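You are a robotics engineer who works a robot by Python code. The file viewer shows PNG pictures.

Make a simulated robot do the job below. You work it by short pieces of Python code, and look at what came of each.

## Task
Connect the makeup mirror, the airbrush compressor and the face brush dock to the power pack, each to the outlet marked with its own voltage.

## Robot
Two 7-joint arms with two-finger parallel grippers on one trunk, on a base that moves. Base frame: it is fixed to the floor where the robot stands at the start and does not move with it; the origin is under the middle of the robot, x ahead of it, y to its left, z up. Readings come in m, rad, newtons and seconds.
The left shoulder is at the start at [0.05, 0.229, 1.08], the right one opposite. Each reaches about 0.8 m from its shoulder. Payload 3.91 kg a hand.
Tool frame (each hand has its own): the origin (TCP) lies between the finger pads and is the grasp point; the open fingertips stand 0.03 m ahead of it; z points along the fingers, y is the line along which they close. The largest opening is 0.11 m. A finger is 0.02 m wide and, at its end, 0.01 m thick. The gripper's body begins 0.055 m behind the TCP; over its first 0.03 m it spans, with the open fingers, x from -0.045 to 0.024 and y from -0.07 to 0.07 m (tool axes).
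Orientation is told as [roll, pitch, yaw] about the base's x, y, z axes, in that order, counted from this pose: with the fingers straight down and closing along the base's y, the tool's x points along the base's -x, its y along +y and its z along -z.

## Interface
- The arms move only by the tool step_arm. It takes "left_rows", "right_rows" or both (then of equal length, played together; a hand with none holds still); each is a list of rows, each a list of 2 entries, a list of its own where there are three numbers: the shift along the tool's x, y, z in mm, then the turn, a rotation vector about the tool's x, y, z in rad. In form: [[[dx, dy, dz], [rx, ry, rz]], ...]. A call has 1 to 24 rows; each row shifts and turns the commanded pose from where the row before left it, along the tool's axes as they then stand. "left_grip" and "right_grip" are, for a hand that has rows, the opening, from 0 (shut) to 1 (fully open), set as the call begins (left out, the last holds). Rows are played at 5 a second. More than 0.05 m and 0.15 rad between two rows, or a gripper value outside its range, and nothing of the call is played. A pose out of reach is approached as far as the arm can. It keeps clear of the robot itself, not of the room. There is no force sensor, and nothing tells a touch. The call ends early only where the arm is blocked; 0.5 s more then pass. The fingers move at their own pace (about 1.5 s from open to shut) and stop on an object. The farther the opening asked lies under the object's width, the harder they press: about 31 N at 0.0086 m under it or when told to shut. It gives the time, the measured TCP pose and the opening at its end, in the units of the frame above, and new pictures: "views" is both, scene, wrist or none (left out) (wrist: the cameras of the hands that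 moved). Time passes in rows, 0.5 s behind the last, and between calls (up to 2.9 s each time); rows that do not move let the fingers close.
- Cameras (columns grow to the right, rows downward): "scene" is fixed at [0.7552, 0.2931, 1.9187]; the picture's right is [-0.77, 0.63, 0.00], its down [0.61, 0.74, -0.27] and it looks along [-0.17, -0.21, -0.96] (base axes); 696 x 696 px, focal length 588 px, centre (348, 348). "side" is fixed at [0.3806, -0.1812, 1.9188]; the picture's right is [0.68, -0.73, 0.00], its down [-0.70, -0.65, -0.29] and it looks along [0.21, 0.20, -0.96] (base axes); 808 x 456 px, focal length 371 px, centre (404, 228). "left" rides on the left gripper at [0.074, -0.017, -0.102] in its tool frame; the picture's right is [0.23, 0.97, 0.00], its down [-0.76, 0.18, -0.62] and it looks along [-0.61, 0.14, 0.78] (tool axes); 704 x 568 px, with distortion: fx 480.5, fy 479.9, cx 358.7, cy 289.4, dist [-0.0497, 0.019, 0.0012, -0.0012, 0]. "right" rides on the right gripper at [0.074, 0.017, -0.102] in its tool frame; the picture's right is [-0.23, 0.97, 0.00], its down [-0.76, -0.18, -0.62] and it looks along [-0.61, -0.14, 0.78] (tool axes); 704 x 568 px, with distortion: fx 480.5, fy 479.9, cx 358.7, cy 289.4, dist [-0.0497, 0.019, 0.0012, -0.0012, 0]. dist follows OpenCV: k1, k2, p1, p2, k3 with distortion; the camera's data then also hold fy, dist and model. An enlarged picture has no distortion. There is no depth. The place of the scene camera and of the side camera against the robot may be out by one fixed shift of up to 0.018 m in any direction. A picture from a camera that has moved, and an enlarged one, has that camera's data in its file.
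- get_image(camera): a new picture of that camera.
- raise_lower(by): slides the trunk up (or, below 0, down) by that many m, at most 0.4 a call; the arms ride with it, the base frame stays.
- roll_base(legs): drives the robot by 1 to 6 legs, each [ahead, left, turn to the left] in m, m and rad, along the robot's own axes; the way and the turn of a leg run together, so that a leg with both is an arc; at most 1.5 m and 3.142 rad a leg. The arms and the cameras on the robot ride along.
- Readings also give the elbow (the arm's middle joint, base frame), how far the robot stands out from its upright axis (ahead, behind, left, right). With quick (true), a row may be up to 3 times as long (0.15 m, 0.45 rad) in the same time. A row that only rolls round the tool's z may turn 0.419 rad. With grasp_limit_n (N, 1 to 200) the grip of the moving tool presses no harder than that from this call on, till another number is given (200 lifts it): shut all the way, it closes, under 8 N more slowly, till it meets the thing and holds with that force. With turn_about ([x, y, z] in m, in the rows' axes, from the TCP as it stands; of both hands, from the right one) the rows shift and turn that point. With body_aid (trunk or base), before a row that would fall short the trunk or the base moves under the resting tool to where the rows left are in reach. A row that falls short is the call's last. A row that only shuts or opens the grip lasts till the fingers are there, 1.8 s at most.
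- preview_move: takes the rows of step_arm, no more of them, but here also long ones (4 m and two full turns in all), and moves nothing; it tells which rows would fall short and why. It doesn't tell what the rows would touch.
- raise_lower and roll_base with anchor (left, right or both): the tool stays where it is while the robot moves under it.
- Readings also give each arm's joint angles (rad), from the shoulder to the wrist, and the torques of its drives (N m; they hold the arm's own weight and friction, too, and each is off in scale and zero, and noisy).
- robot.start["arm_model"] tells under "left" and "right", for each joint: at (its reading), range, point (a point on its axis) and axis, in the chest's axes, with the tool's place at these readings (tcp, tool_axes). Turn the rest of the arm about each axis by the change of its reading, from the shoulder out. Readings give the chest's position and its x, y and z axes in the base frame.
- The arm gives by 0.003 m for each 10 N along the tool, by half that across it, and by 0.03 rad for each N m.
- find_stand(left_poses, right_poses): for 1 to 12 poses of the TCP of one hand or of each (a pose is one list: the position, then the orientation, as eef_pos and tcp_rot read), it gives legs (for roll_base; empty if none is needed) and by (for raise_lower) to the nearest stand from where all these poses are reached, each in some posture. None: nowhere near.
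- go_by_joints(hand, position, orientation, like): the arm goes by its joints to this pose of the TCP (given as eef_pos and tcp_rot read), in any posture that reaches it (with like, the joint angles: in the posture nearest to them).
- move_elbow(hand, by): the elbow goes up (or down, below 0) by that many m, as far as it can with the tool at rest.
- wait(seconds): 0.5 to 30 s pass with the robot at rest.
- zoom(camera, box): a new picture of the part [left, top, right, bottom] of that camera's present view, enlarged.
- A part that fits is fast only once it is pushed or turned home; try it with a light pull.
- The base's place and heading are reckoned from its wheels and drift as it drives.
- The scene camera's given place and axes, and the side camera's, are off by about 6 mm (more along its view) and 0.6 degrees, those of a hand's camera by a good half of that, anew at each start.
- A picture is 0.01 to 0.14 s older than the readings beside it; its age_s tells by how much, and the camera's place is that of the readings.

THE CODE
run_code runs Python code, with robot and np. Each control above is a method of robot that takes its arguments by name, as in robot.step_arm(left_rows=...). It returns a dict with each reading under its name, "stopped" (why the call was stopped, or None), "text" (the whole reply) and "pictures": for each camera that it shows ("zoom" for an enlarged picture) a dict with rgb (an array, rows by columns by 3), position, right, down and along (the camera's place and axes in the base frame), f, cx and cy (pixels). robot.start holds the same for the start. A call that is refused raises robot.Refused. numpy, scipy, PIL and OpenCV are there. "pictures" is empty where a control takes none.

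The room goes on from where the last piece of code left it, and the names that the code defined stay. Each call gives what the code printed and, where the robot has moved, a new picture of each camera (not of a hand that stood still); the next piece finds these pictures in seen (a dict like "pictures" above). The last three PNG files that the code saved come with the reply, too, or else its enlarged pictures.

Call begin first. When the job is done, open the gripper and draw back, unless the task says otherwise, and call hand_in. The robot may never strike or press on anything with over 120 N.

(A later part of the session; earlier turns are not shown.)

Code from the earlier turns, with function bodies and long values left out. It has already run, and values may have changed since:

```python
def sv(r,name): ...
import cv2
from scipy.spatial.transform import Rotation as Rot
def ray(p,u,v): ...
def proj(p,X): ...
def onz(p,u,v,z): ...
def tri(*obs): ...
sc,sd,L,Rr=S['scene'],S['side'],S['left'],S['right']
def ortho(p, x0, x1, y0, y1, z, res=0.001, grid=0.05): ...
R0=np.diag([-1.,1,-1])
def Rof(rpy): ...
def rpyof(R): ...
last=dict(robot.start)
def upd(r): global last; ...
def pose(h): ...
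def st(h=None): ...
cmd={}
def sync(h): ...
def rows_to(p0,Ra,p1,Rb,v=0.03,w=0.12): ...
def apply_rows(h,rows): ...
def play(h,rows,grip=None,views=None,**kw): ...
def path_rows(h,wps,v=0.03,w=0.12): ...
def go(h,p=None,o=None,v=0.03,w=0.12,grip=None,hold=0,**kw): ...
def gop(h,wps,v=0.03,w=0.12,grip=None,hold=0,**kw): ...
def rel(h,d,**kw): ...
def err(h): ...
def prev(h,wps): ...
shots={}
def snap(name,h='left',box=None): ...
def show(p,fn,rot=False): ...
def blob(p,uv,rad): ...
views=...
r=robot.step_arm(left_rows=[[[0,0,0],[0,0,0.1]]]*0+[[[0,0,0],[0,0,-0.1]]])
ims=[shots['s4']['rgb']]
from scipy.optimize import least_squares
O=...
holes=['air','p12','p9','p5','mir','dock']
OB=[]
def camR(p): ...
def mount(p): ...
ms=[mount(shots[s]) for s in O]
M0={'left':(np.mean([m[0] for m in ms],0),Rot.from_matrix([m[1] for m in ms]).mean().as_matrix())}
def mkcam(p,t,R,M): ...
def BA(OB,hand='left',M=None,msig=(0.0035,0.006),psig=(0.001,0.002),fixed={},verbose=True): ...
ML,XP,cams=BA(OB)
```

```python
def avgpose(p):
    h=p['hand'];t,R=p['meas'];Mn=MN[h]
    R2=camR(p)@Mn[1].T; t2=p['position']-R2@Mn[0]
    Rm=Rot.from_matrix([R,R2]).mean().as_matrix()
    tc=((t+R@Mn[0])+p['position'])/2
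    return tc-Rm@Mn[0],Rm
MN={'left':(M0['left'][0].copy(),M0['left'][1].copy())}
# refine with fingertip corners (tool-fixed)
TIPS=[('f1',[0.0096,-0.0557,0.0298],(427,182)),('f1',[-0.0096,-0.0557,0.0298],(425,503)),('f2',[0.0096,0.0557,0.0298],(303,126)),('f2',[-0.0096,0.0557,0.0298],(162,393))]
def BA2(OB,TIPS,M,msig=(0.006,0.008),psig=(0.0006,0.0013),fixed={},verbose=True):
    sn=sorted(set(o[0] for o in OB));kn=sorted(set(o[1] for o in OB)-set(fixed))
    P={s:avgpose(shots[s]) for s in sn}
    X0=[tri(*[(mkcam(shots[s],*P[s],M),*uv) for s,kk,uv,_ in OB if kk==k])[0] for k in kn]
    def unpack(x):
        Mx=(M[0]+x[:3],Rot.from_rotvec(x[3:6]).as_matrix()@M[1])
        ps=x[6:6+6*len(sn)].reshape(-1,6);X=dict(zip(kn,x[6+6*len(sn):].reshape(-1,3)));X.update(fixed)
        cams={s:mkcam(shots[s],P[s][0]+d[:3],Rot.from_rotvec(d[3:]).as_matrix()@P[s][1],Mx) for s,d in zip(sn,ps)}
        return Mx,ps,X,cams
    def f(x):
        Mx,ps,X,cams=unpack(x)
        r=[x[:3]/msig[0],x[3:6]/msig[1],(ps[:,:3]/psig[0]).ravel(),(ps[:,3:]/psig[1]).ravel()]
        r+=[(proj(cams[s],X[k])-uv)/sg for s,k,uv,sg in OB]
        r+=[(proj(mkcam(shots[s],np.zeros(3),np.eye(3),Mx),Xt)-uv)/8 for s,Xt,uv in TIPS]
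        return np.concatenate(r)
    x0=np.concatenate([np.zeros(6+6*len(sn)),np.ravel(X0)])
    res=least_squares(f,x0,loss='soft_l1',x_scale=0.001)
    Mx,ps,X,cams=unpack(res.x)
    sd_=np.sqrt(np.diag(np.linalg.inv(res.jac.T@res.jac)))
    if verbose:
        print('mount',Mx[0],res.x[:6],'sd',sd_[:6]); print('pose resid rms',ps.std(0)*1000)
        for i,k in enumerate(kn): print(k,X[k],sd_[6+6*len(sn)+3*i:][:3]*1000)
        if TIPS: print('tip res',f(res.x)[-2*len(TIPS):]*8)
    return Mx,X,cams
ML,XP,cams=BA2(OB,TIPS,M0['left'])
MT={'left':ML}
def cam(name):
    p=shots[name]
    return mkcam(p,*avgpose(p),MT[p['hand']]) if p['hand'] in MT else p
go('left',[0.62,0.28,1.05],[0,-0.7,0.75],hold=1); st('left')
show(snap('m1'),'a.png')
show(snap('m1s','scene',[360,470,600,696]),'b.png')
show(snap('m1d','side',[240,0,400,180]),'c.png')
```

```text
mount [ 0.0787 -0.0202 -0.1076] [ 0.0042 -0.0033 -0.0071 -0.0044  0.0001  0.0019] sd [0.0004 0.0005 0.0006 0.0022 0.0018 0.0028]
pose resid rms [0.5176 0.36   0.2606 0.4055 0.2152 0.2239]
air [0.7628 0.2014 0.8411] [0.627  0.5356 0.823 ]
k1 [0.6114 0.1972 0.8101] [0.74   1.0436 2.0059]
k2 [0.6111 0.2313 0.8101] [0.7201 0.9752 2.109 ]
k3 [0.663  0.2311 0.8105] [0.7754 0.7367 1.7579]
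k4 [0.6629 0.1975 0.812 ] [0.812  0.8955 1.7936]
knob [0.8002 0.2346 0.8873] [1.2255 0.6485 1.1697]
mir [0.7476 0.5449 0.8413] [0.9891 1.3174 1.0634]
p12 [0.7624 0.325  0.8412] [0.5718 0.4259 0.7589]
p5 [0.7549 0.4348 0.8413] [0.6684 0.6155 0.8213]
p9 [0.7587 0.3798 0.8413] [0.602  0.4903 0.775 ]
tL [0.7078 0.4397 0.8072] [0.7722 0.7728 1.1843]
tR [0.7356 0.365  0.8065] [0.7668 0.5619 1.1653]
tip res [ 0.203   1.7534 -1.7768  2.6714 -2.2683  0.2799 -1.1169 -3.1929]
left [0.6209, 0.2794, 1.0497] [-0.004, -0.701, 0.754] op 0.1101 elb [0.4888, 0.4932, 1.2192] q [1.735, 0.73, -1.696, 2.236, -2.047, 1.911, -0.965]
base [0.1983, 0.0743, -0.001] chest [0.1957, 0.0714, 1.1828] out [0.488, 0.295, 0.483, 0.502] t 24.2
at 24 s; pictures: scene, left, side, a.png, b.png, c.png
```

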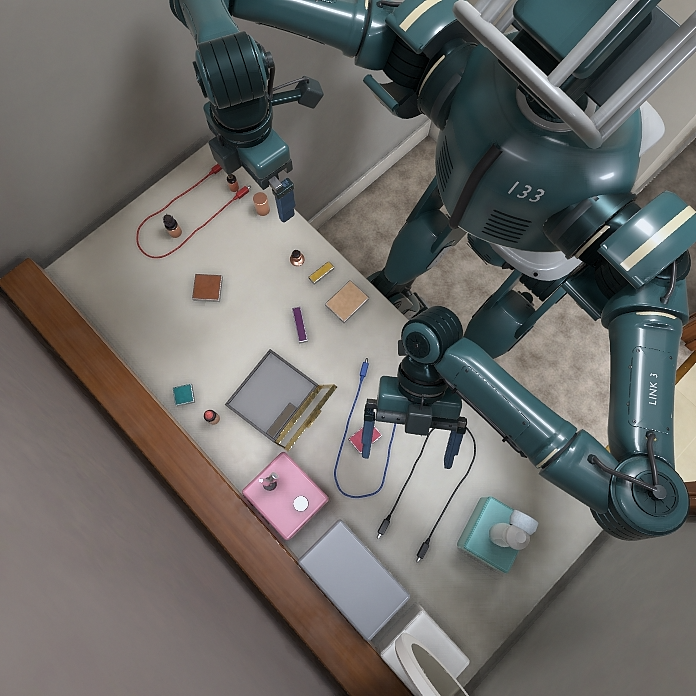

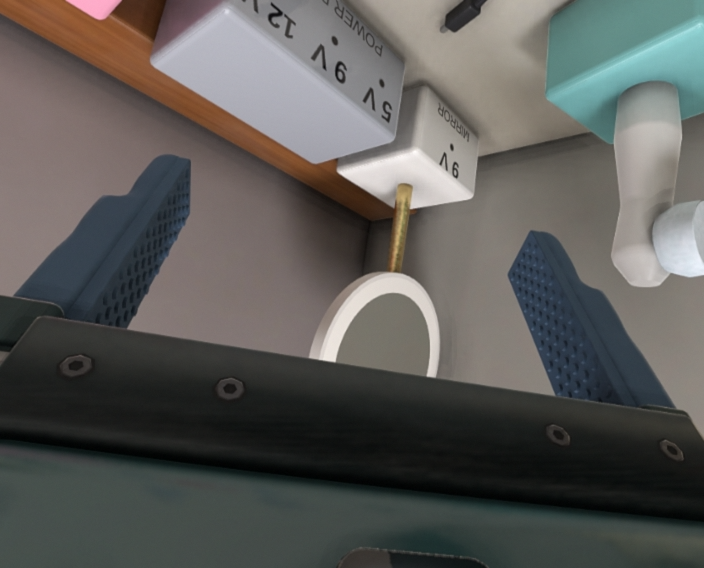

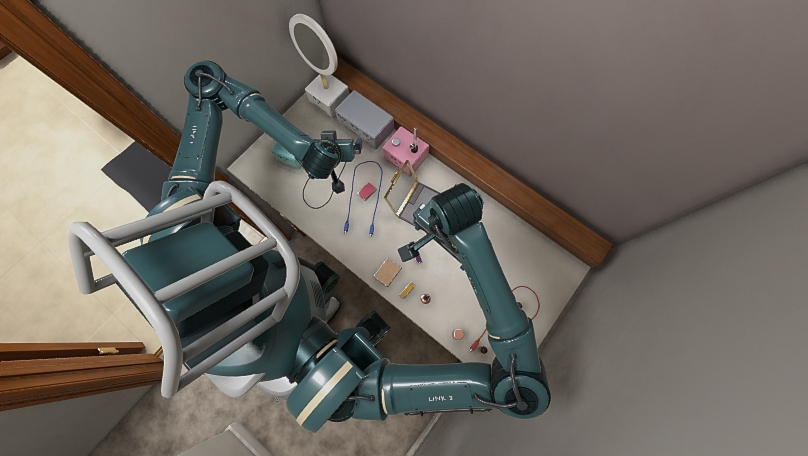

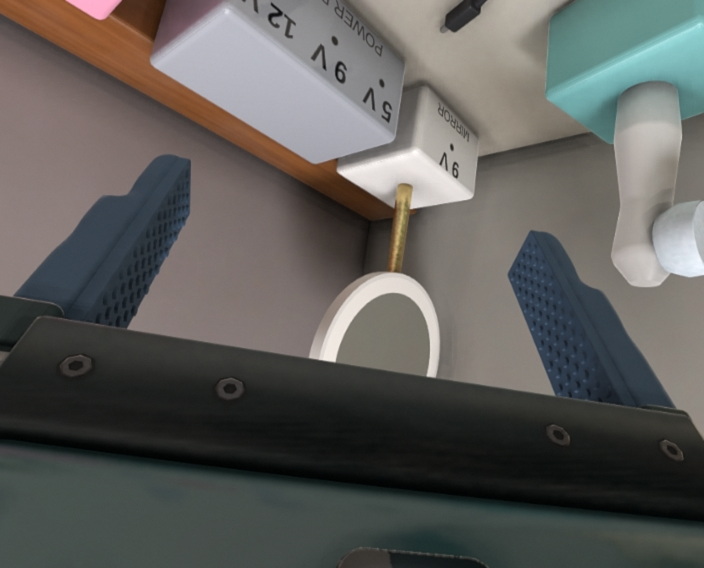

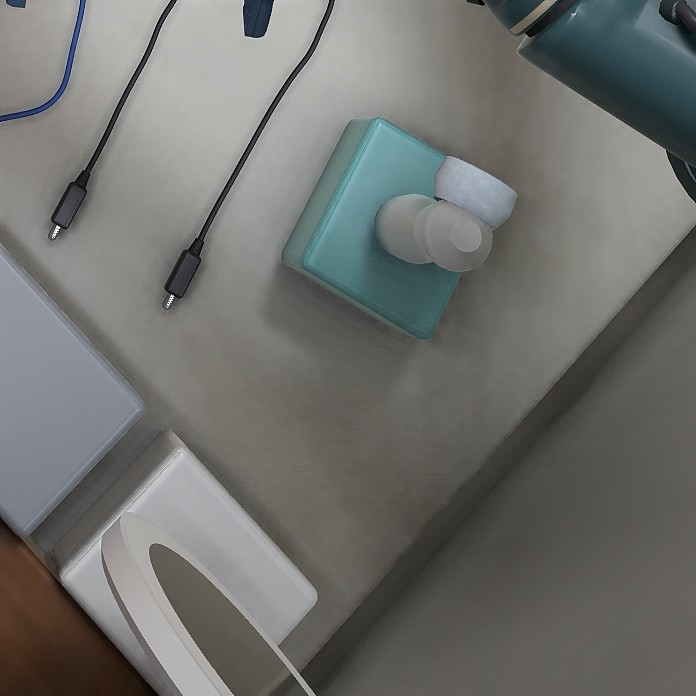

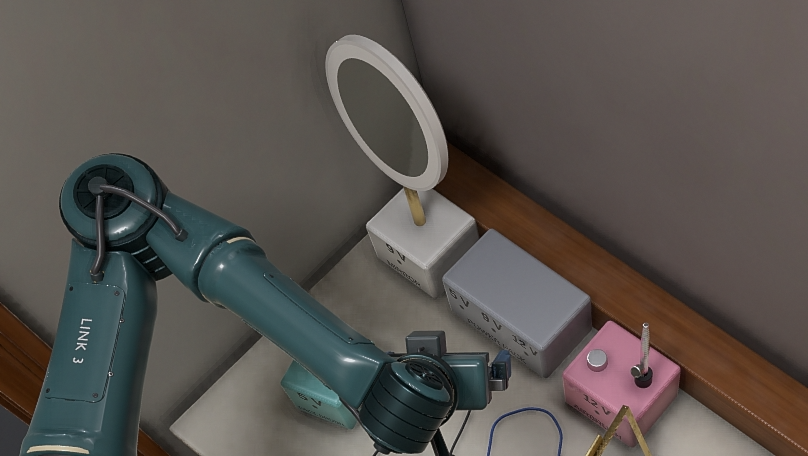

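```python
def fitcam(obs,sig=(0.012,0.01)):
    def adj(p,x):
        q=dict(p);q['position']=p['position']+x[:3];q['right'],q['down'],q['along']=(Rot.from_rotvec(x[3:]).as_matrix()@camR(p)).T;return q
    def f(x): return np.concatenate([x[:3]/sig[0],x[3:]/sig[1]]+[(proj(adj(p,x),X)-uv)/s for p,X,uv,s in obs])
    r=least_squares(f,np.zeros(6),x_scale=0.001); print(r.x,f(r.x)[6:].round(1))
    return lambda p:adj(p,r.x)
a=shots['m1s'];b=shots['m1d']
fsc=fitcam([(a,XP['tR'],(52,240),2),(a,XP['tL'],(167,309),2),(sc,XP['knob'],(300.5,503.7),0.7),(sc,XP['k1'],(370.5,421.5),1),(sc,XP['k2'],(381.5,435),1),(sc,XP['k3'],(360,453),1),(sc,XP['k4'],(349,438.5),1)])
fsd=fitcam([(b,XP['mir'],(399,262),1),(b,XP['p5'],(467,310),1),(b,XP['p9'],(501,334),1),(b,XP['p12'],(535,360),1),(b,XP['air'],(596,408),1),(b,XP['knob'],(596,357),1.5)])
A=fsc(a);B=fsd(b);C=cam('m1')
print('post base',tri((C,405,187),(B,420,221)))
print('brush top',tri((A,466,236),(C,645,284),(fsd(sd),276,123.5)))
print('brush base',onz(A,410,229,0.87))
print('brush head', onz(A,450,157,0.96),onz(A,517,197,0.96))
print('dock top corners',[onz(A,u,v,0.868) for u,v in [(379,118),(300,266),(428,339)]])
print('dock bottom', onz(A,282,258,0.801))
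print('mirror top corners',[onz(A,u,v,0.871) for u,v in [(181,448),(318,598),(62,578)]])
print('table left edge',onz(A,696,226,0.801),onz(A,400,555,0.801))
# ring: intersect front-face outline with the plane x=const
def onplane(p,u,v,n,X0):
    o,d=ray(p,u,v);n=np.array(n);return o+d*((np.array(X0)-o)@n)/(d@n)
n=np.array([np.cos(.068),np.sin(.068),0])
for x in (0.78,0.79,0.80):
    print(x,[onplane(C,u,v,n,[x,.545,0]) for u,v in [(398,273),(326,350),(439,345)]],[onplane(B,u,v,n,[x,.545,0]) for u,v in [(420,191),(340,40),(441,165)]])
print('wall/back corner',tri((C,368,222),(B,428,128)))
```

```text
[-0.0044  0.0009 -0.0145  0.0022  0.003  -0.0058] [-0.1 -0.3 -0.2 -0.4 -0.3 -0.2 -0.4 -0.1  0.7  0.4  0.7  0.4  0.   0.6]
[-0.0081 -0.0015  0.0121 -0.0008  0.0041 -0.0132] [ 4.6  2.9 -1.3 -0.7 -3.6 -2.1 -5.4 -5.1  3.9  4.2  2.5  1.3]
post base (array([0.8008, 0.5573, 0.8698]), [0.0014, 0.0014])
brush top (array([0.572 , 0.4882, 0.9954]), [0.0037, 0.0033, 0.0065])
brush base [0.5732 0.4891 0.87  ]
brush head [0.5468 0.4592 0.96  ] [0.5337 0.4967 0.96  ]
dock top corners [array([0.5437, 0.4326, 0.868 ]), array([0.6358, 0.4637, 0.868 ]), array([0.6064, 0.5394, 0.868 ])]
dock bottom [0.6337 0.4641 0.801 ]
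mirror top corners [array([0.753 , 0.4916, 0.871 ]), array([0.7457, 0.5963, 0.871 ]), array([0.8471, 0.4991, 0.871 ])]
table left edge [0.424  0.6139 0.801 ] [0.6927 0.6309 0.801 ]
0.78 [array([0.7808, 0.5332, 0.9698]), array([0.786 , 0.4568, 1.0537]), array([0.7751, 0.6168, 1.0228])] [array([0.7826, 0.5071, 0.9863]), array([0.7785, 0.5673, 1.1676]), array([0.7862, 0.4539, 1.0689])]
0.79 [array([0.7899, 0.5466, 0.9656]), array([0.7953, 0.4674, 1.0527]), array([0.784 , 0.6334, 1.0206])] [array([0.7916, 0.5222, 0.9656]), array([0.7874, 0.5837, 1.1509]), array([0.7953, 0.4678, 1.0501])]
0.8 [array([0.799 , 0.5601, 0.9613]), array([0.8046, 0.478 , 1.0516]), array([0.7928, 0.65  , 1.0184])] [array([0.8005, 0.5373, 0.9449]), array([0.7962, 0.6001, 1.1342]), array([0.8043, 0.4817, 1.0312])]
wall/back corner (array([0.9236, 0.6649, 0.8558]), [0.0051, 0.0051])
at 24 s; pictures: none, as the robot has not moved
```

```python
def zoomat(name,h,X,w=117,M=None):
    # zoom around world point X
    if h in('left','right'):
        r=robot.get_image(camera=h); p=dict(r['pictures'][h]); p['meas']=pose(h);p['hand']=h;p['cmd']=cmd[h]
        shots[name+'_full']=p
        c=cam(name+'_full') if h in MT else p; W,Hh=704,568
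    else:
        c=(fsc(sc) if h=='scene' else fsd(sd)); Hh,W=c['rgb'].shape[:2]
    u,v=proj(c,X); hh=w*Hh/W
    l=int(np.clip(u-w/2,0,W-w));t=int(np.clip(v-hh/2,0,Hh-hh))
    return snap(name,h,[l,t,l+w,t+int(round(hh))])
go('left',[0.65,0.34,1.0],[0,-0.105,0.3],grip=0.36)
go('left',[0.68,0.43,0.90],[0,-0.105,0.3],v=0.02,hold=2); st('left'); print(err('left'))
show(zoomat('g1','left',[0.688,0.434,0.807],w=160),'a.png')
```

```text
left [0.6788, 0.4287, 0.903] [-0.006, -0.102, 0.306] op 0.0397 elb [0.4053, 0.5698, 1.163] q [1.496, 1.098, -1.749, 1.667, -1.709, 1.262, -2.231]
base [0.1983, 0.0742, -0.001] chest [0.1949, 0.0718, 1.1796] out [0.523, 0.295, 0.56, 0.502] t 28.0
(array([-1.2, -1.3,  3. ]), array([-0.0066,  0.0011,  0.0054]))
at 28 s; pictures: scene, left, side, a.png
```

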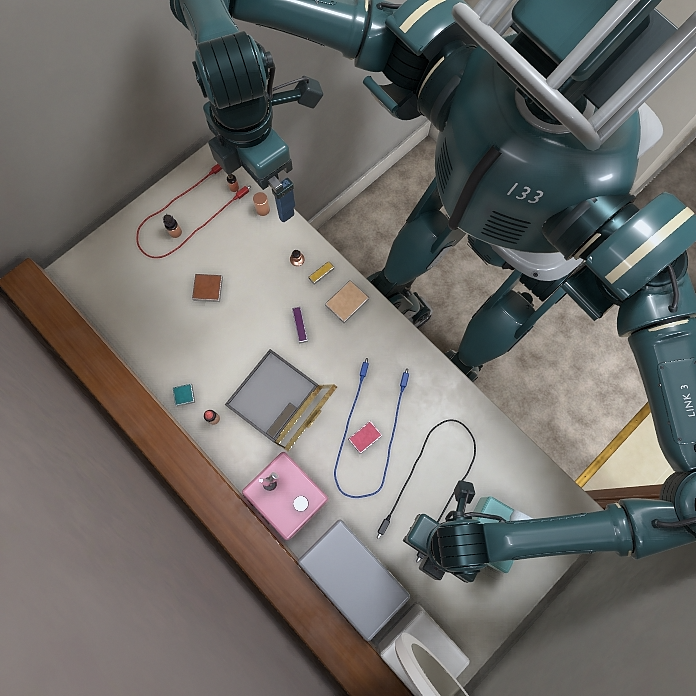

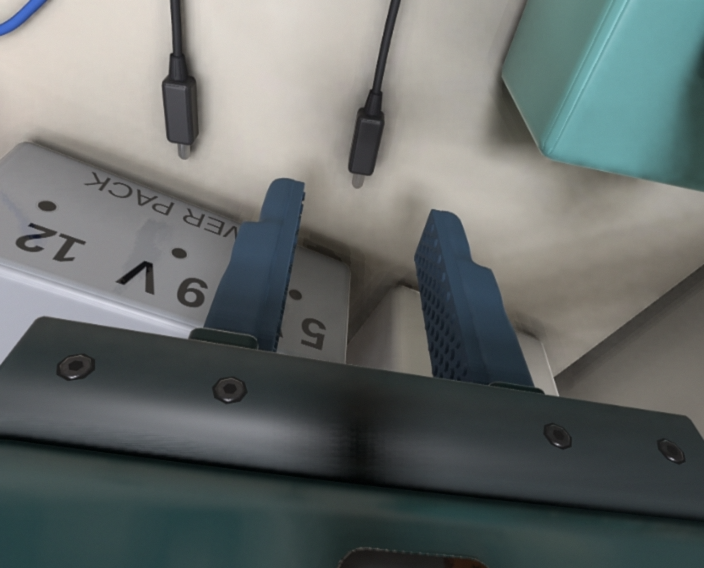

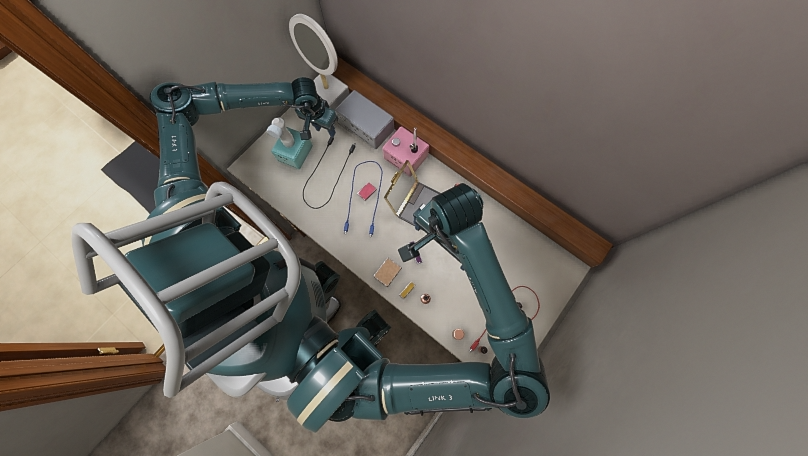

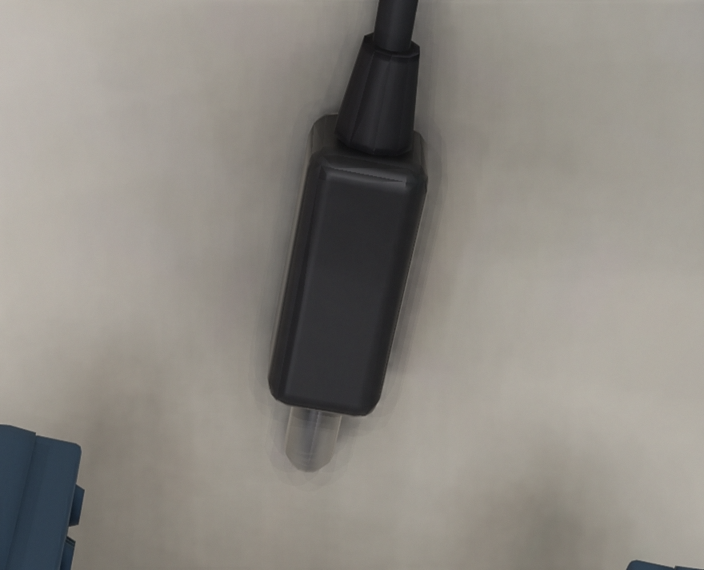

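```python
from scipy.spatial import ConvexHull
from scipy.ndimage import map_coordinates, gaussian_filter
def projN(c,X):
    d=np.atleast_2d(X)-c['position'];q=d@camR(c)
    a=q[:,0]/q[:,2];b=q[:,1]/q[:,2]
    if c.get('dist') is not None:
        k1,k2,p1,p2,k3=c['dist'];r2=a*a+b*b;rad=1+k1*r2+k2*r2*r2
        a,b=a*rad+2*p1*a*b+p2*(r2+2*a*a),b*rad+p1*(r2+2*b*b)+2*p2*a*b
    return np.stack([c['cx']+c['f']*a,c['cy']+c.get('fy',c['f'])*b],1)
ii=np.arange(400)+0.5;ph=np.arccos(1-2*ii/400);th=np.pi*(1+5**.5)*ii
SPH=np.stack([np.cos(th)*np.sin(ph),np.sin(th)*np.sin(ph),np.cos(ph)],1)
DIM=dict(L=0.028,W=0.012,H=0.012,r=0.002,pl=0.0095,pr=0.00275)
# plug frame: origin at centre of body's front face, x toward pin tip, z up
def body_pts(D):
    return np.concatenate([np.array([x,y,z])+D['r']*SPH for x in(-D['L']+D['r'],-D['r']) for y in(-D['W']/2+D['r'],D['W']/2-D['r']) for z in(-D['H']/2+D['r'],D['H']/2-D['r'])])
def pin_pts(D):
    t=np.linspace(0,2*np.pi,40)
    return np.concatenate([np.array([D['pl']-D['pr'],0,0])+D['pr']*SPH,np.stack([0*t,D['pr']*np.cos(t),D['pr']*np.sin(t)],1)])
def hull(c,X):
    uv=projN(c,X);return uv[ConvexHull(uv).vertices]
def draw_plug(c,t,R,D=None,im=None,col=(0,255,0)):
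    D=D or DIM; im=c['rgb'].copy() if im is None else im
    for P in(body_pts(D),pin_pts(D)):
        h=hull(c,t+P@R.T); cv2.polylines(im,[np.round(h*16).astype(np.int32)],True,col,1,cv2.LINE_AA,4)
    return im
def sdist(h,pts):
    e=np.roll(h,-1,0)-h;l=np.linalg.norm(e,axis=1);k=l>1e-6;nrm=np.stack([e[:,1],-e[:,0]],1)[k]/l[k,None]
    return (np.einsum('pek,ek->pe',np.array(pts,float)[:,None]-h[k][None],nrm)).max(1)
def Rz(a): return Rot.from_euler('z',a).as_matrix()
def Ry(a): return Rot.from_euler('y',a).as_matrix()
def Rx(a): return Rot.from_euler('x',a).as_matrix()
c=cam('g1')
tip=onz(c,308,470,0.807);rear=onz(c,372,170,0.813);print(tip,rear)
d=tip-rear;yaw=np.arctan2(d[1],d[0]);print(yaw)
t=tip-Rz(yaw)@[0.009,0,0]
show(draw_plug(c,t,Rz(yaw)),'a.png')
# a side view for the proportions
go('left',[0.68,0.40,0.90],[0,-0.105,1.3],v=0.02,hold=2); st('left')
show(zoomat('g2','left',[0.688,0.434,0.807],w=160),'b.png')
c2=cam('g2');show(draw_plug(c2,t,Rz(yaw)),'c.png')
```

```text
[0.7087 0.4407 0.807 ] [0.6739 0.4276 0.813 ]
0.3614401788171443
left [0.679, 0.3989, 0.9007] [0.0, -0.101, 1.3] op 0.0397 elb [0.4358, 0.5481, 1.1634] q [1.518, 0.981, -1.777, 1.649, -1.716, 1.367, -1.138]
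base [0.1983, 0.0742, -0.001] chest [0.1959, 0.0742, 1.1773] out [0.541, 0.295, 0.542, 0.502] t 30.3
at 30 s; pictures: scene, left, side, a.png, b.png, c.png
```

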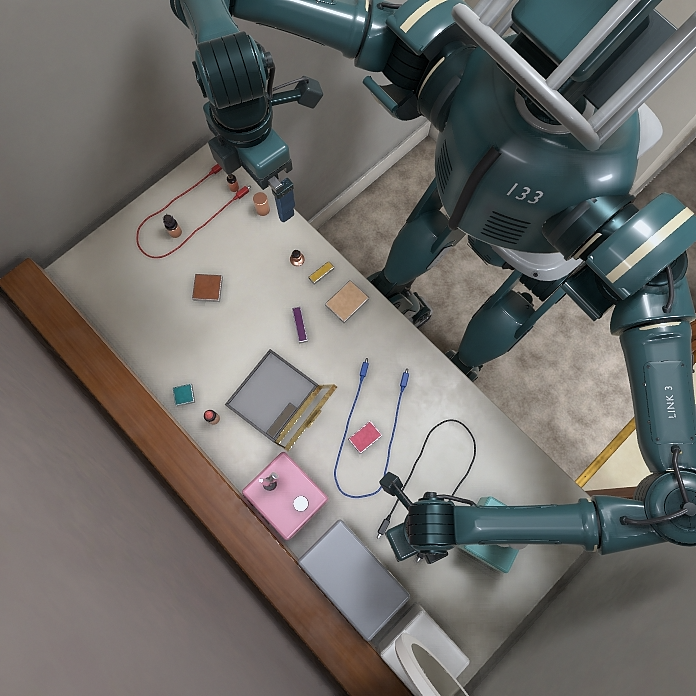

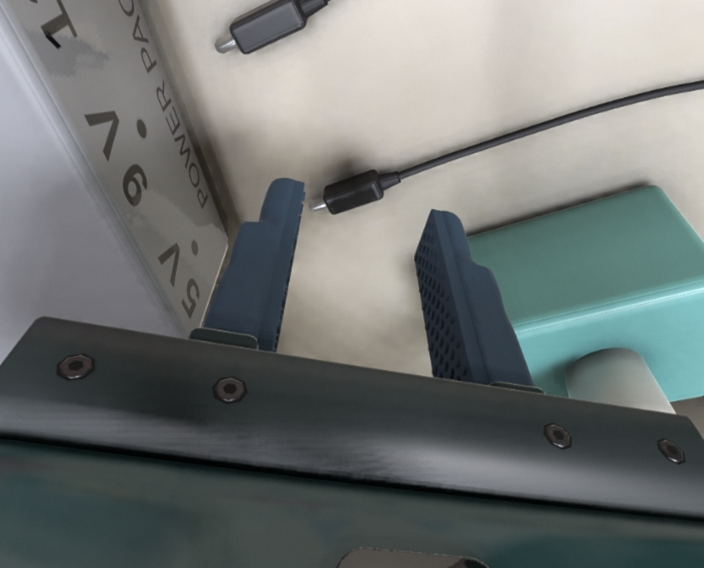

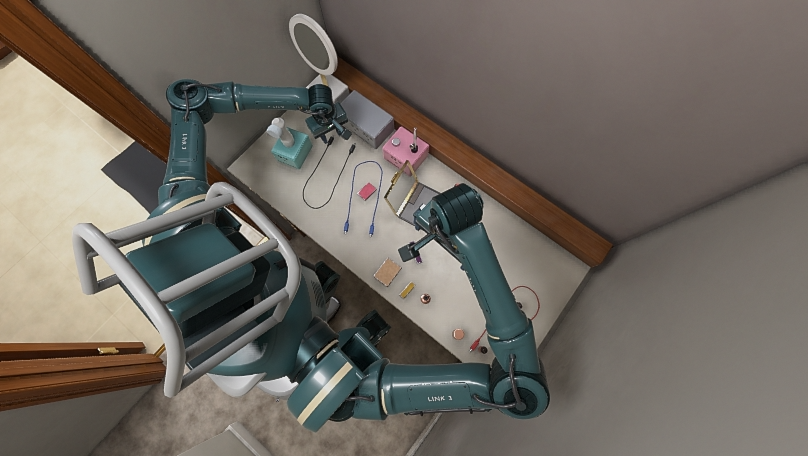

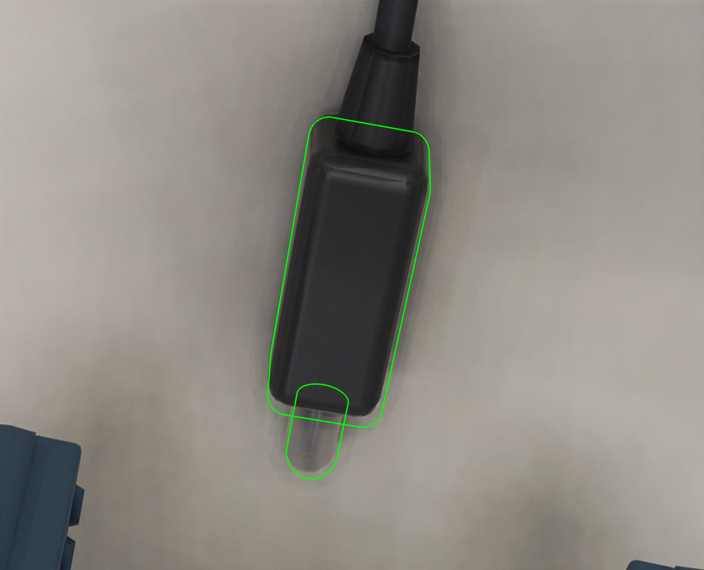

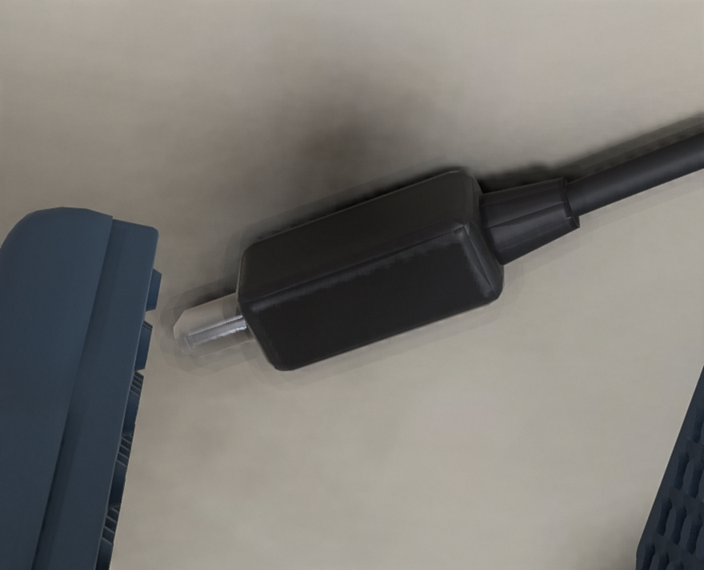

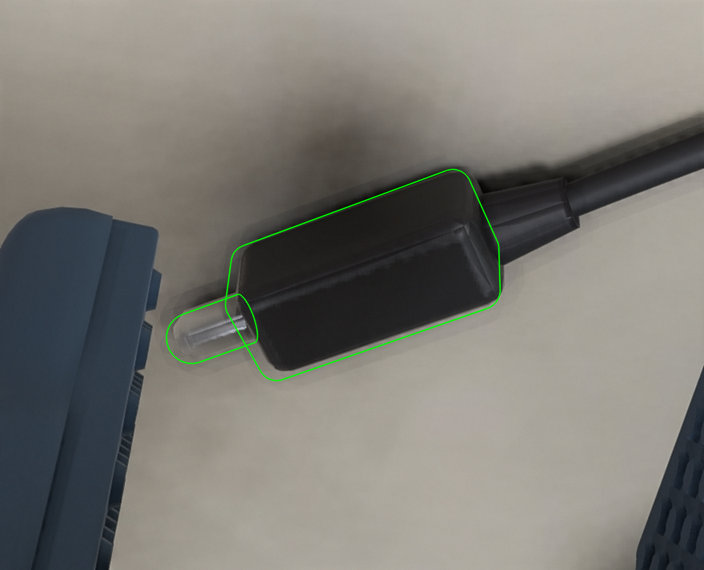

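```python
def edge_pts(c,h,rng=12,step=8,sign=1,minv=1.5,chan=None):
    g=gaussian_filter((c['rgb'].astype(float).mean(2) if chan is None else chan(c['rgb'].astype(float))),1.0)
    out=[];e=np.roll(h,-1,0)-h;l=np.linalg.norm(e,axis=1);cs=np.concatenate([[0],np.cumsum(l)])
    for s in np.arange(0,cs[-1],step):
        i=min(np.searchsorted(cs,s,'right')-1,len(h)-1);p=h[i]+e[i]*(s-cs[i])/l[i];n=np.array([e[i,1],-e[i,0]])/l[i]
        k=np.arange(-rng,rng+.1,.25);q=p+k[:,None]*n
        if q.min()<1 or q[:,0].max()>g.shape[1]-2 or q[:,1].max()>g.shape[0]-2: continue
        v=np.gradient(map_coordinates(g,[q[:,1],q[:,0]],order=1),.25)
        v=np.abs(v) if sign==0 else v*sign
        j=v.argmax()
        if v[j]>minv and 0<j<len(k)-1: out.append(q[j])
    return np.array(out)
pinobs={'g1':[(291,410),(287,440),(288,458),(298,469),(312,472),(330,462),(337,440),(341,416)],'g2':[(236,293),(186,311),(174,328),(180,347),(192,354),(250,337)]}
cs_={k:cam(k) for k in pinobs}
x=np.array([*t,yaw,0.027,0.0114,0.0114,0.002,0.010,0.00275,0,0,0])
def mk(x): return x[:3],Rz(x[3]),dict(L=x[4],W=x[5],H=x[6],r=x[7],pl=x[8],pr=x[9])
for it in range(3):
    tt,RR,D=mk(x)
    E={k:edge_pts(c,hull(c,tt+(x[10:] if k=='g2' else 0)+body_pts(D)@RR.T),rng=14 if it==0 else 7) for k,c in cs_.items()}
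    def f(x):
        tt,RR,D=mk(x);r=[x[10:]/0.0003]
        for k,c in cs_.items():
            t2=tt+(x[10:] if k=='g2' else 0)
            r+=[sdist(hull(c,t2+body_pts(D)@RR.T),E[k])/1.5,sdist(hull(c,t2+pin_pts(D)@RR.T),pinobs[k])/1.0]
        return np.concatenate(r)
    x=least_squares(f,x,loss='cauchy',x_scale=0.001,diff_step=None).x
print(x*1000)
tt,RR,D=mk(x)
show(np.hstack([draw_plug(cs_['g1'],tt,RR,D),draw_plug(cs_['g2'],tt+x[10:],RR,D)]),'a.png')
```

```text
[699.0953 436.9232 806.4278 353.8081  26.3743  11.1742  12.7472   1.587
  10.4004   2.6194  -0.126   -0.1221  -0.1682]
at 30 s; pictures: a.png
```

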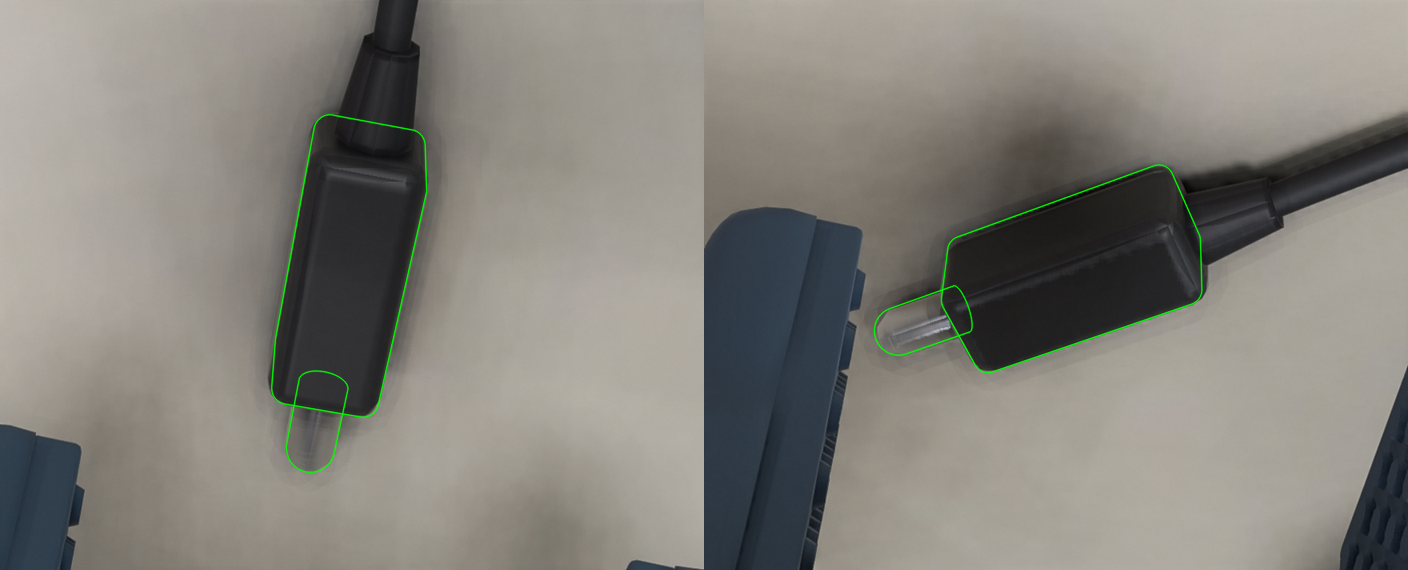

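```python
DIM=dict(L=0.027,W=0.0114,H=0.0114,r=0.0018,pl=0.0101,pr=0.0027)
ZT=0.801
def meas(h):
    snap('_m',h); return avgpose(shots['_m'])
def corr(h,p,R,n=2,tol=0.0006,v=0.01,axes=np.ones(3)):
    for i in range(n):
        t,Rm=meas(h);e=(np.array(p)-t)*axes;er=Rot.from_matrix(R@Rm.T).as_rotvec()
        print(' corr',e*1000,er*1000)
        if np.linalg.norm(e)<tol and np.linalg.norm(er)<0.005: return
        go(h,cmd[h][0]+e,Rot.from_rotvec(er).as_matrix()@cmd[h][1],v=v,hold=1)
    t,Rm=meas(h);print(' final',(np.array(p)-t)*1000,Rot.from_matrix(R@Rm.T).as_rotvec()*1000)
def grasp_pose(t,yaw,tilt,front=0.005,gap=0.0012):
    R=Rof([0,-tilt,yaw])
    back=front+0.03*np.sin(tilt)+0.01*np.cos(tilt)
    p=np.array(t)-Rz(yaw)@[back,0,0];p[2]=ZT+gap+0.03*np.cos(tilt)+0.01*abs(np.sin(tilt))
    return p,R
def fit_plug_table(name,t,yaw,pin=None,rng=14,z=None,fn='a.png',**kw):
    c=cam(name);x=np.array([t[0],t[1],yaw]);z=z or ZT+0.0057;B=body_pts(DIM)
    for it in range(3):
        E=edge_pts(c,hull(c,np.array([x[0],x[1],z])+B@Rz(x[2]).T),rng=rng if it==0 else 7,**kw)
        def f(x):
            tt=np.array([x[0],x[1],z]);r=[sdist(hull(c,tt+B@Rz(x[2]).T),E)/1.5]
            if pin: r.append(sdist(hull(c,tt+pin_pts(DIM)@Rz(x[2]).T),pin))
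            return np.concatenate(r)
        x=least_squares(f,x,loss='cauchy',x_scale=[.001,.001,.03]).x
    tt=np.array([x[0],x[1],z]);show(draw_plug(c,tt,Rz(x[2])),fn);print('plug',tt,x[2],len(E))
    return tt,x[2]
pt,py=np.array([0.6993,0.437,0.8067]),0.354
gp,gR=grasp_pose(pt,py,0.105);print(gp)
go('left',[0.68,0.42,0.89],gR,v=0.02)
go('left',gp+[0,0,0.018],gR,v=0.015,hold=1)
corr('left',gp+[0,0,0.018],gR,n=1)
zoomat('g3','left',pt-Rz(py)@[0.008,0,0],w=200)
pt,py=fit_plug_table('g3',pt,py); st('left')
```

```text
[0.6823 0.4307 0.8331]
 corr [-2.2162  2.6247 -2.6119] [-0.5802 -2.1981 -1.6275]
 final [-0.3281 -0.1527  1.0549] [-0.6963 -2.4993 -1.8556]
plug [0.6988 0.4372 0.8067] 0.3572715788628513 81
left [0.6829, 0.4312, 0.8509] [0.001, -0.104, 0.356] op 0.0397 elb [0.418, 0.5584, 1.1434] q [1.408, 1.044, -1.789, 1.587, -1.754, 1.155, -2.176]
base [0.1983, 0.0742, -0.001] chest [0.196, 0.0742, 1.1773] out [0.527, 0.295, 0.552, 0.502] t 33.9
at 34 s; pictures: scene, left, side, a.png
```

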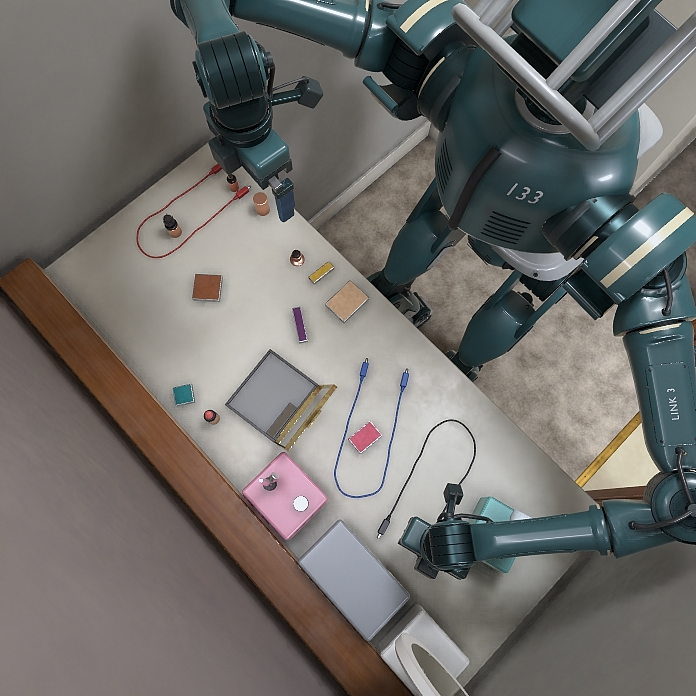

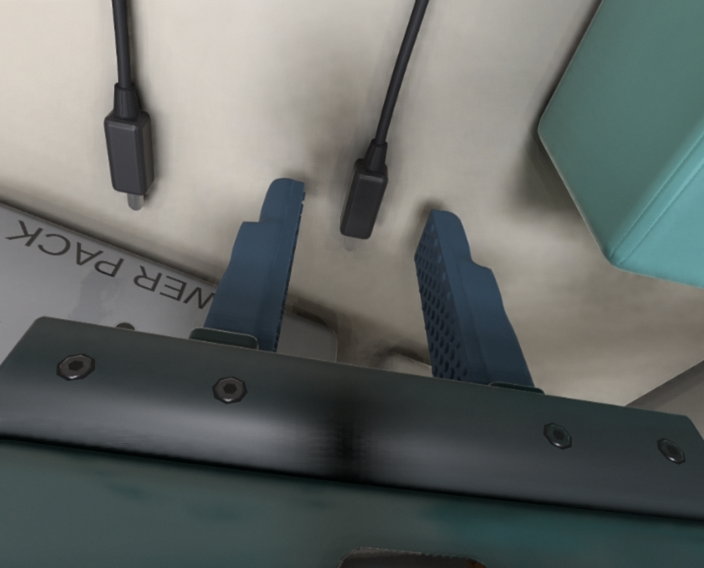

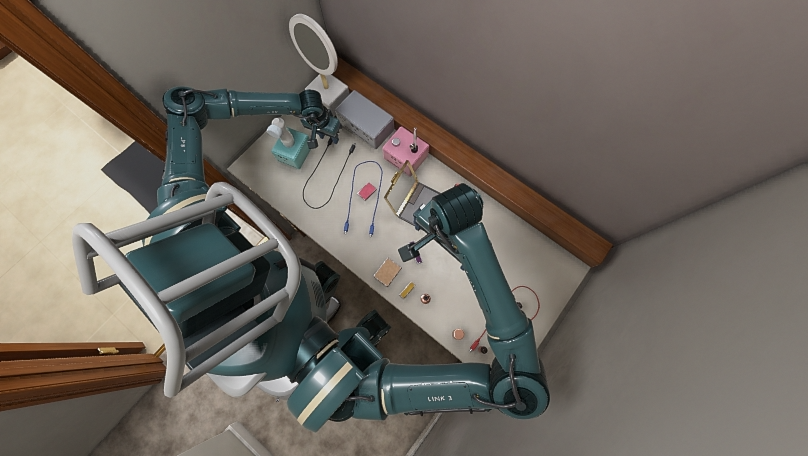

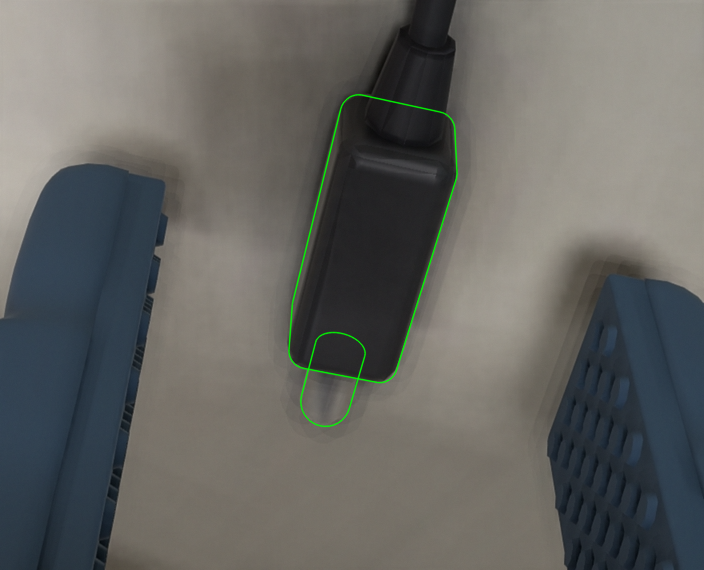

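```python
r=upd(robot.move_elbow(hand='left',by=0.08)); st('left'); print(err('left'))
gp,gR=grasp_pose(pt,py,0.105)
corr('left',gp+[0,0,0.018],gR,n=1)
rel('left',[0,0,-0.014],v=0.007,hold=1)
corr('left',gp+[0,0,0.004],gR,n=1)
rel('left',[0,0,-0.004],v=0.004,hold=1)
print(meas('left')[0]-gp)
zoomat('g4','left',pt-Rz(py)@[0.008,0,0],w=200)
pt2,py2=fit_plug_table('g4',pt,py); st('left')
```

```text
left [0.6816, 0.43, 0.8496] [0.001, -0.104, 0.356] op 0.0397 elb [0.4544, 0.5311, 1.2281] q [1.862, 0.866, -2.498, 1.585, -1.45, 0.822, -2.161]
base [0.1983, 0.0742, -0.001] chest [0.1969, 0.0725, 1.181] out [0.526, 0.295, 0.53, 0.502] t 35.4
(array([ 1.4837, -3.354 ,  1.129 ]), array([0.0012, 0.0035, 0.0037]))
 corr [-0.2244  1.0113  1.2518] [-0.3275 -2.9167  0.2755]
 final [ 0.6461 -0.2911  0.4547] [ 7.1328  3.9285 -0.0132]
 corr [ 0.8215 -2.8313  0.351 ] [5.4488 5.3469 1.0743]
 final [ 1.1598  0.6298 -0.8213] [-0.5223 -1.9209  1.4998]
[-0.0009 -0.001  -0.0004]
plug [0.6997 0.4363 0.8067] 0.3546788082862244 75
left [0.6807, 0.4292, 0.8333] [0.002, -0.104, 0.356] op 0.0397 elb [0.4511, 0.5394, 1.1987] q [1.747, 0.909, -2.363, 1.569, -1.543, 0.866, -2.143]
base [0.1983, 0.0742, -0.001] chest [0.1959, 0.0719, 1.1803] out [0.524, 0.295, 0.537, 0.502] t 38.0
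at 38 s; pictures: scene, left, side, a.png
```

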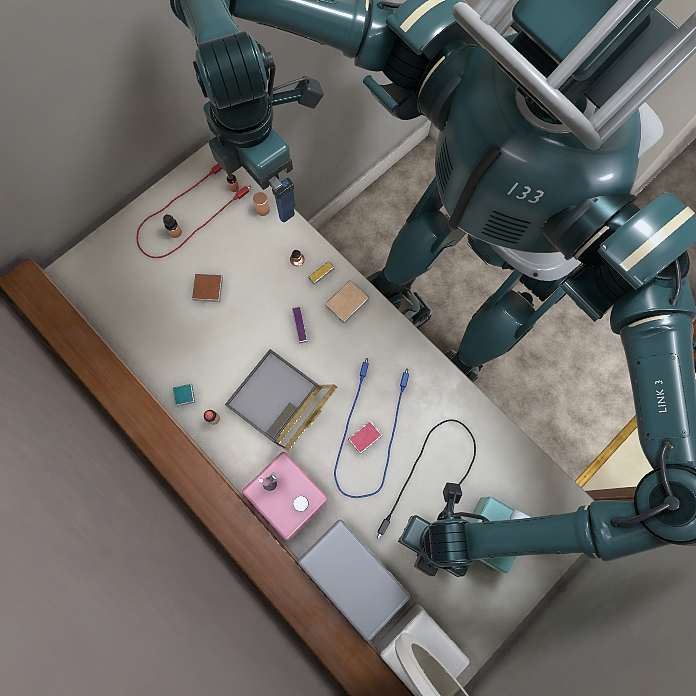

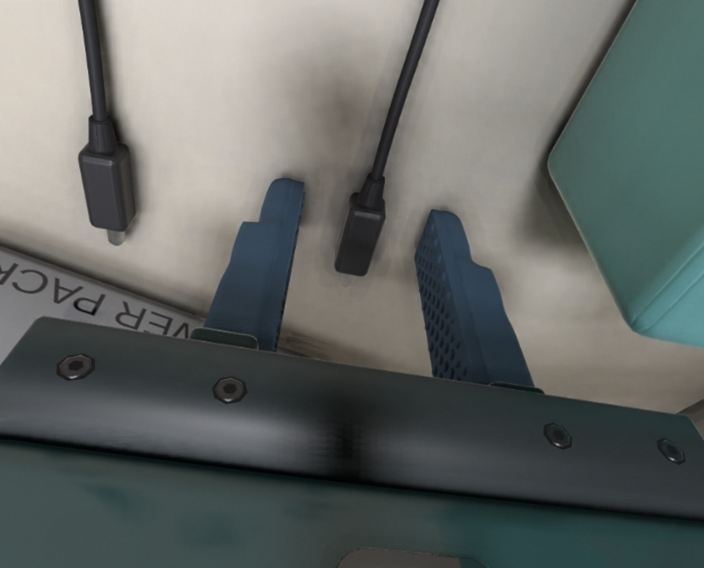

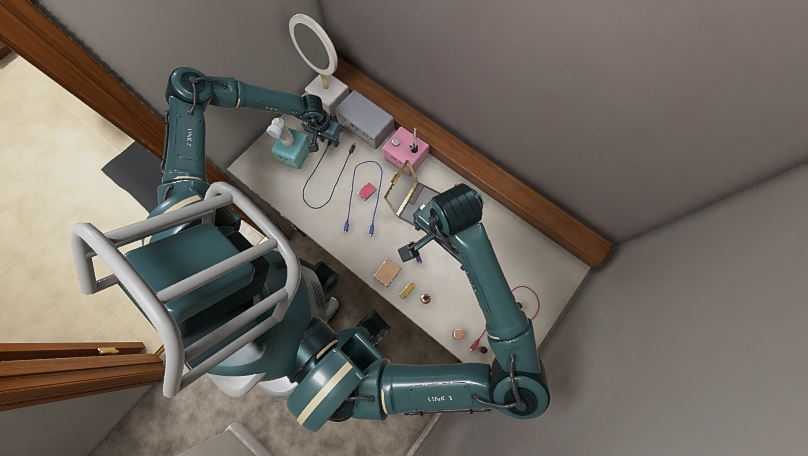

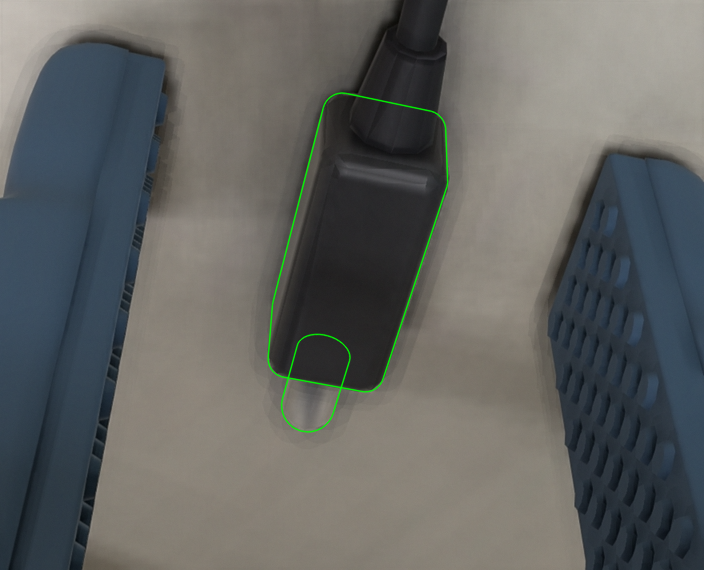

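```python
Z=[[0,0,0],[0,0,0]]
def grip(h,g,n=1,**kw): return play(h,[Z]*n,grip=g,**kw)
t0,R0_=meas('left')
grip('left',0.0,n=3); st('left')
t1,R1_=meas('left');print((t1-t0)*1000)
G_t,G_R=R0_.T@(pt2-t0),R0_.T@Rz(py2)
print(G_t,Rot.from_matrix(G_R@R0).as_rotvec())
def toolcam(name): return mkcam(shots[name],np.zeros(3),np.eye(3),MT[shots[name]['hand']])
snap('h1','left',[280,170,440,299]);
show(draw_plug(toolcam('h1'),G_t,G_R),'a.png')
rel('left',[0,0,0.03],v=0.01,hold=1); st('left')
snap('h2','left',[280,170,440,299]);
show(draw_plug(toolcam('h2'),G_t,G_R),'b.png')
```

```text
left [0.6808, 0.4291, 0.8334] [0.002, -0.104, 0.356] op 0.0111 elb [0.4511, 0.5394, 1.1987] q [1.747, 0.909, -2.363, 1.569, -1.543, 0.866, -2.142]
base [0.1983, 0.0742, -0.001] chest [0.1959, 0.0719, 1.1803] out [0.525, 0.295, 0.537, 0.502] t 39.2
[ 0.1072 -0.0947  0.1083]
[-0.017  -0.0006  0.0279] [0.0014 0.103  0.0019]
left [0.6808, 0.4298, 0.8632] [0.002, -0.104, 0.356] op 0.0111 elb [0.4342, 0.5525, 1.1994] q [1.772, 0.974, -2.264, 1.616, -1.569, 0.986, -2.152]
base [0.1983, 0.0742, -0.001] chest [0.195, 0.0722, 1.1761] out [0.525, 0.295, 0.548, 0.501] t 40.4
at 40 s; pictures: scene, left, side, a.png, b.png
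```

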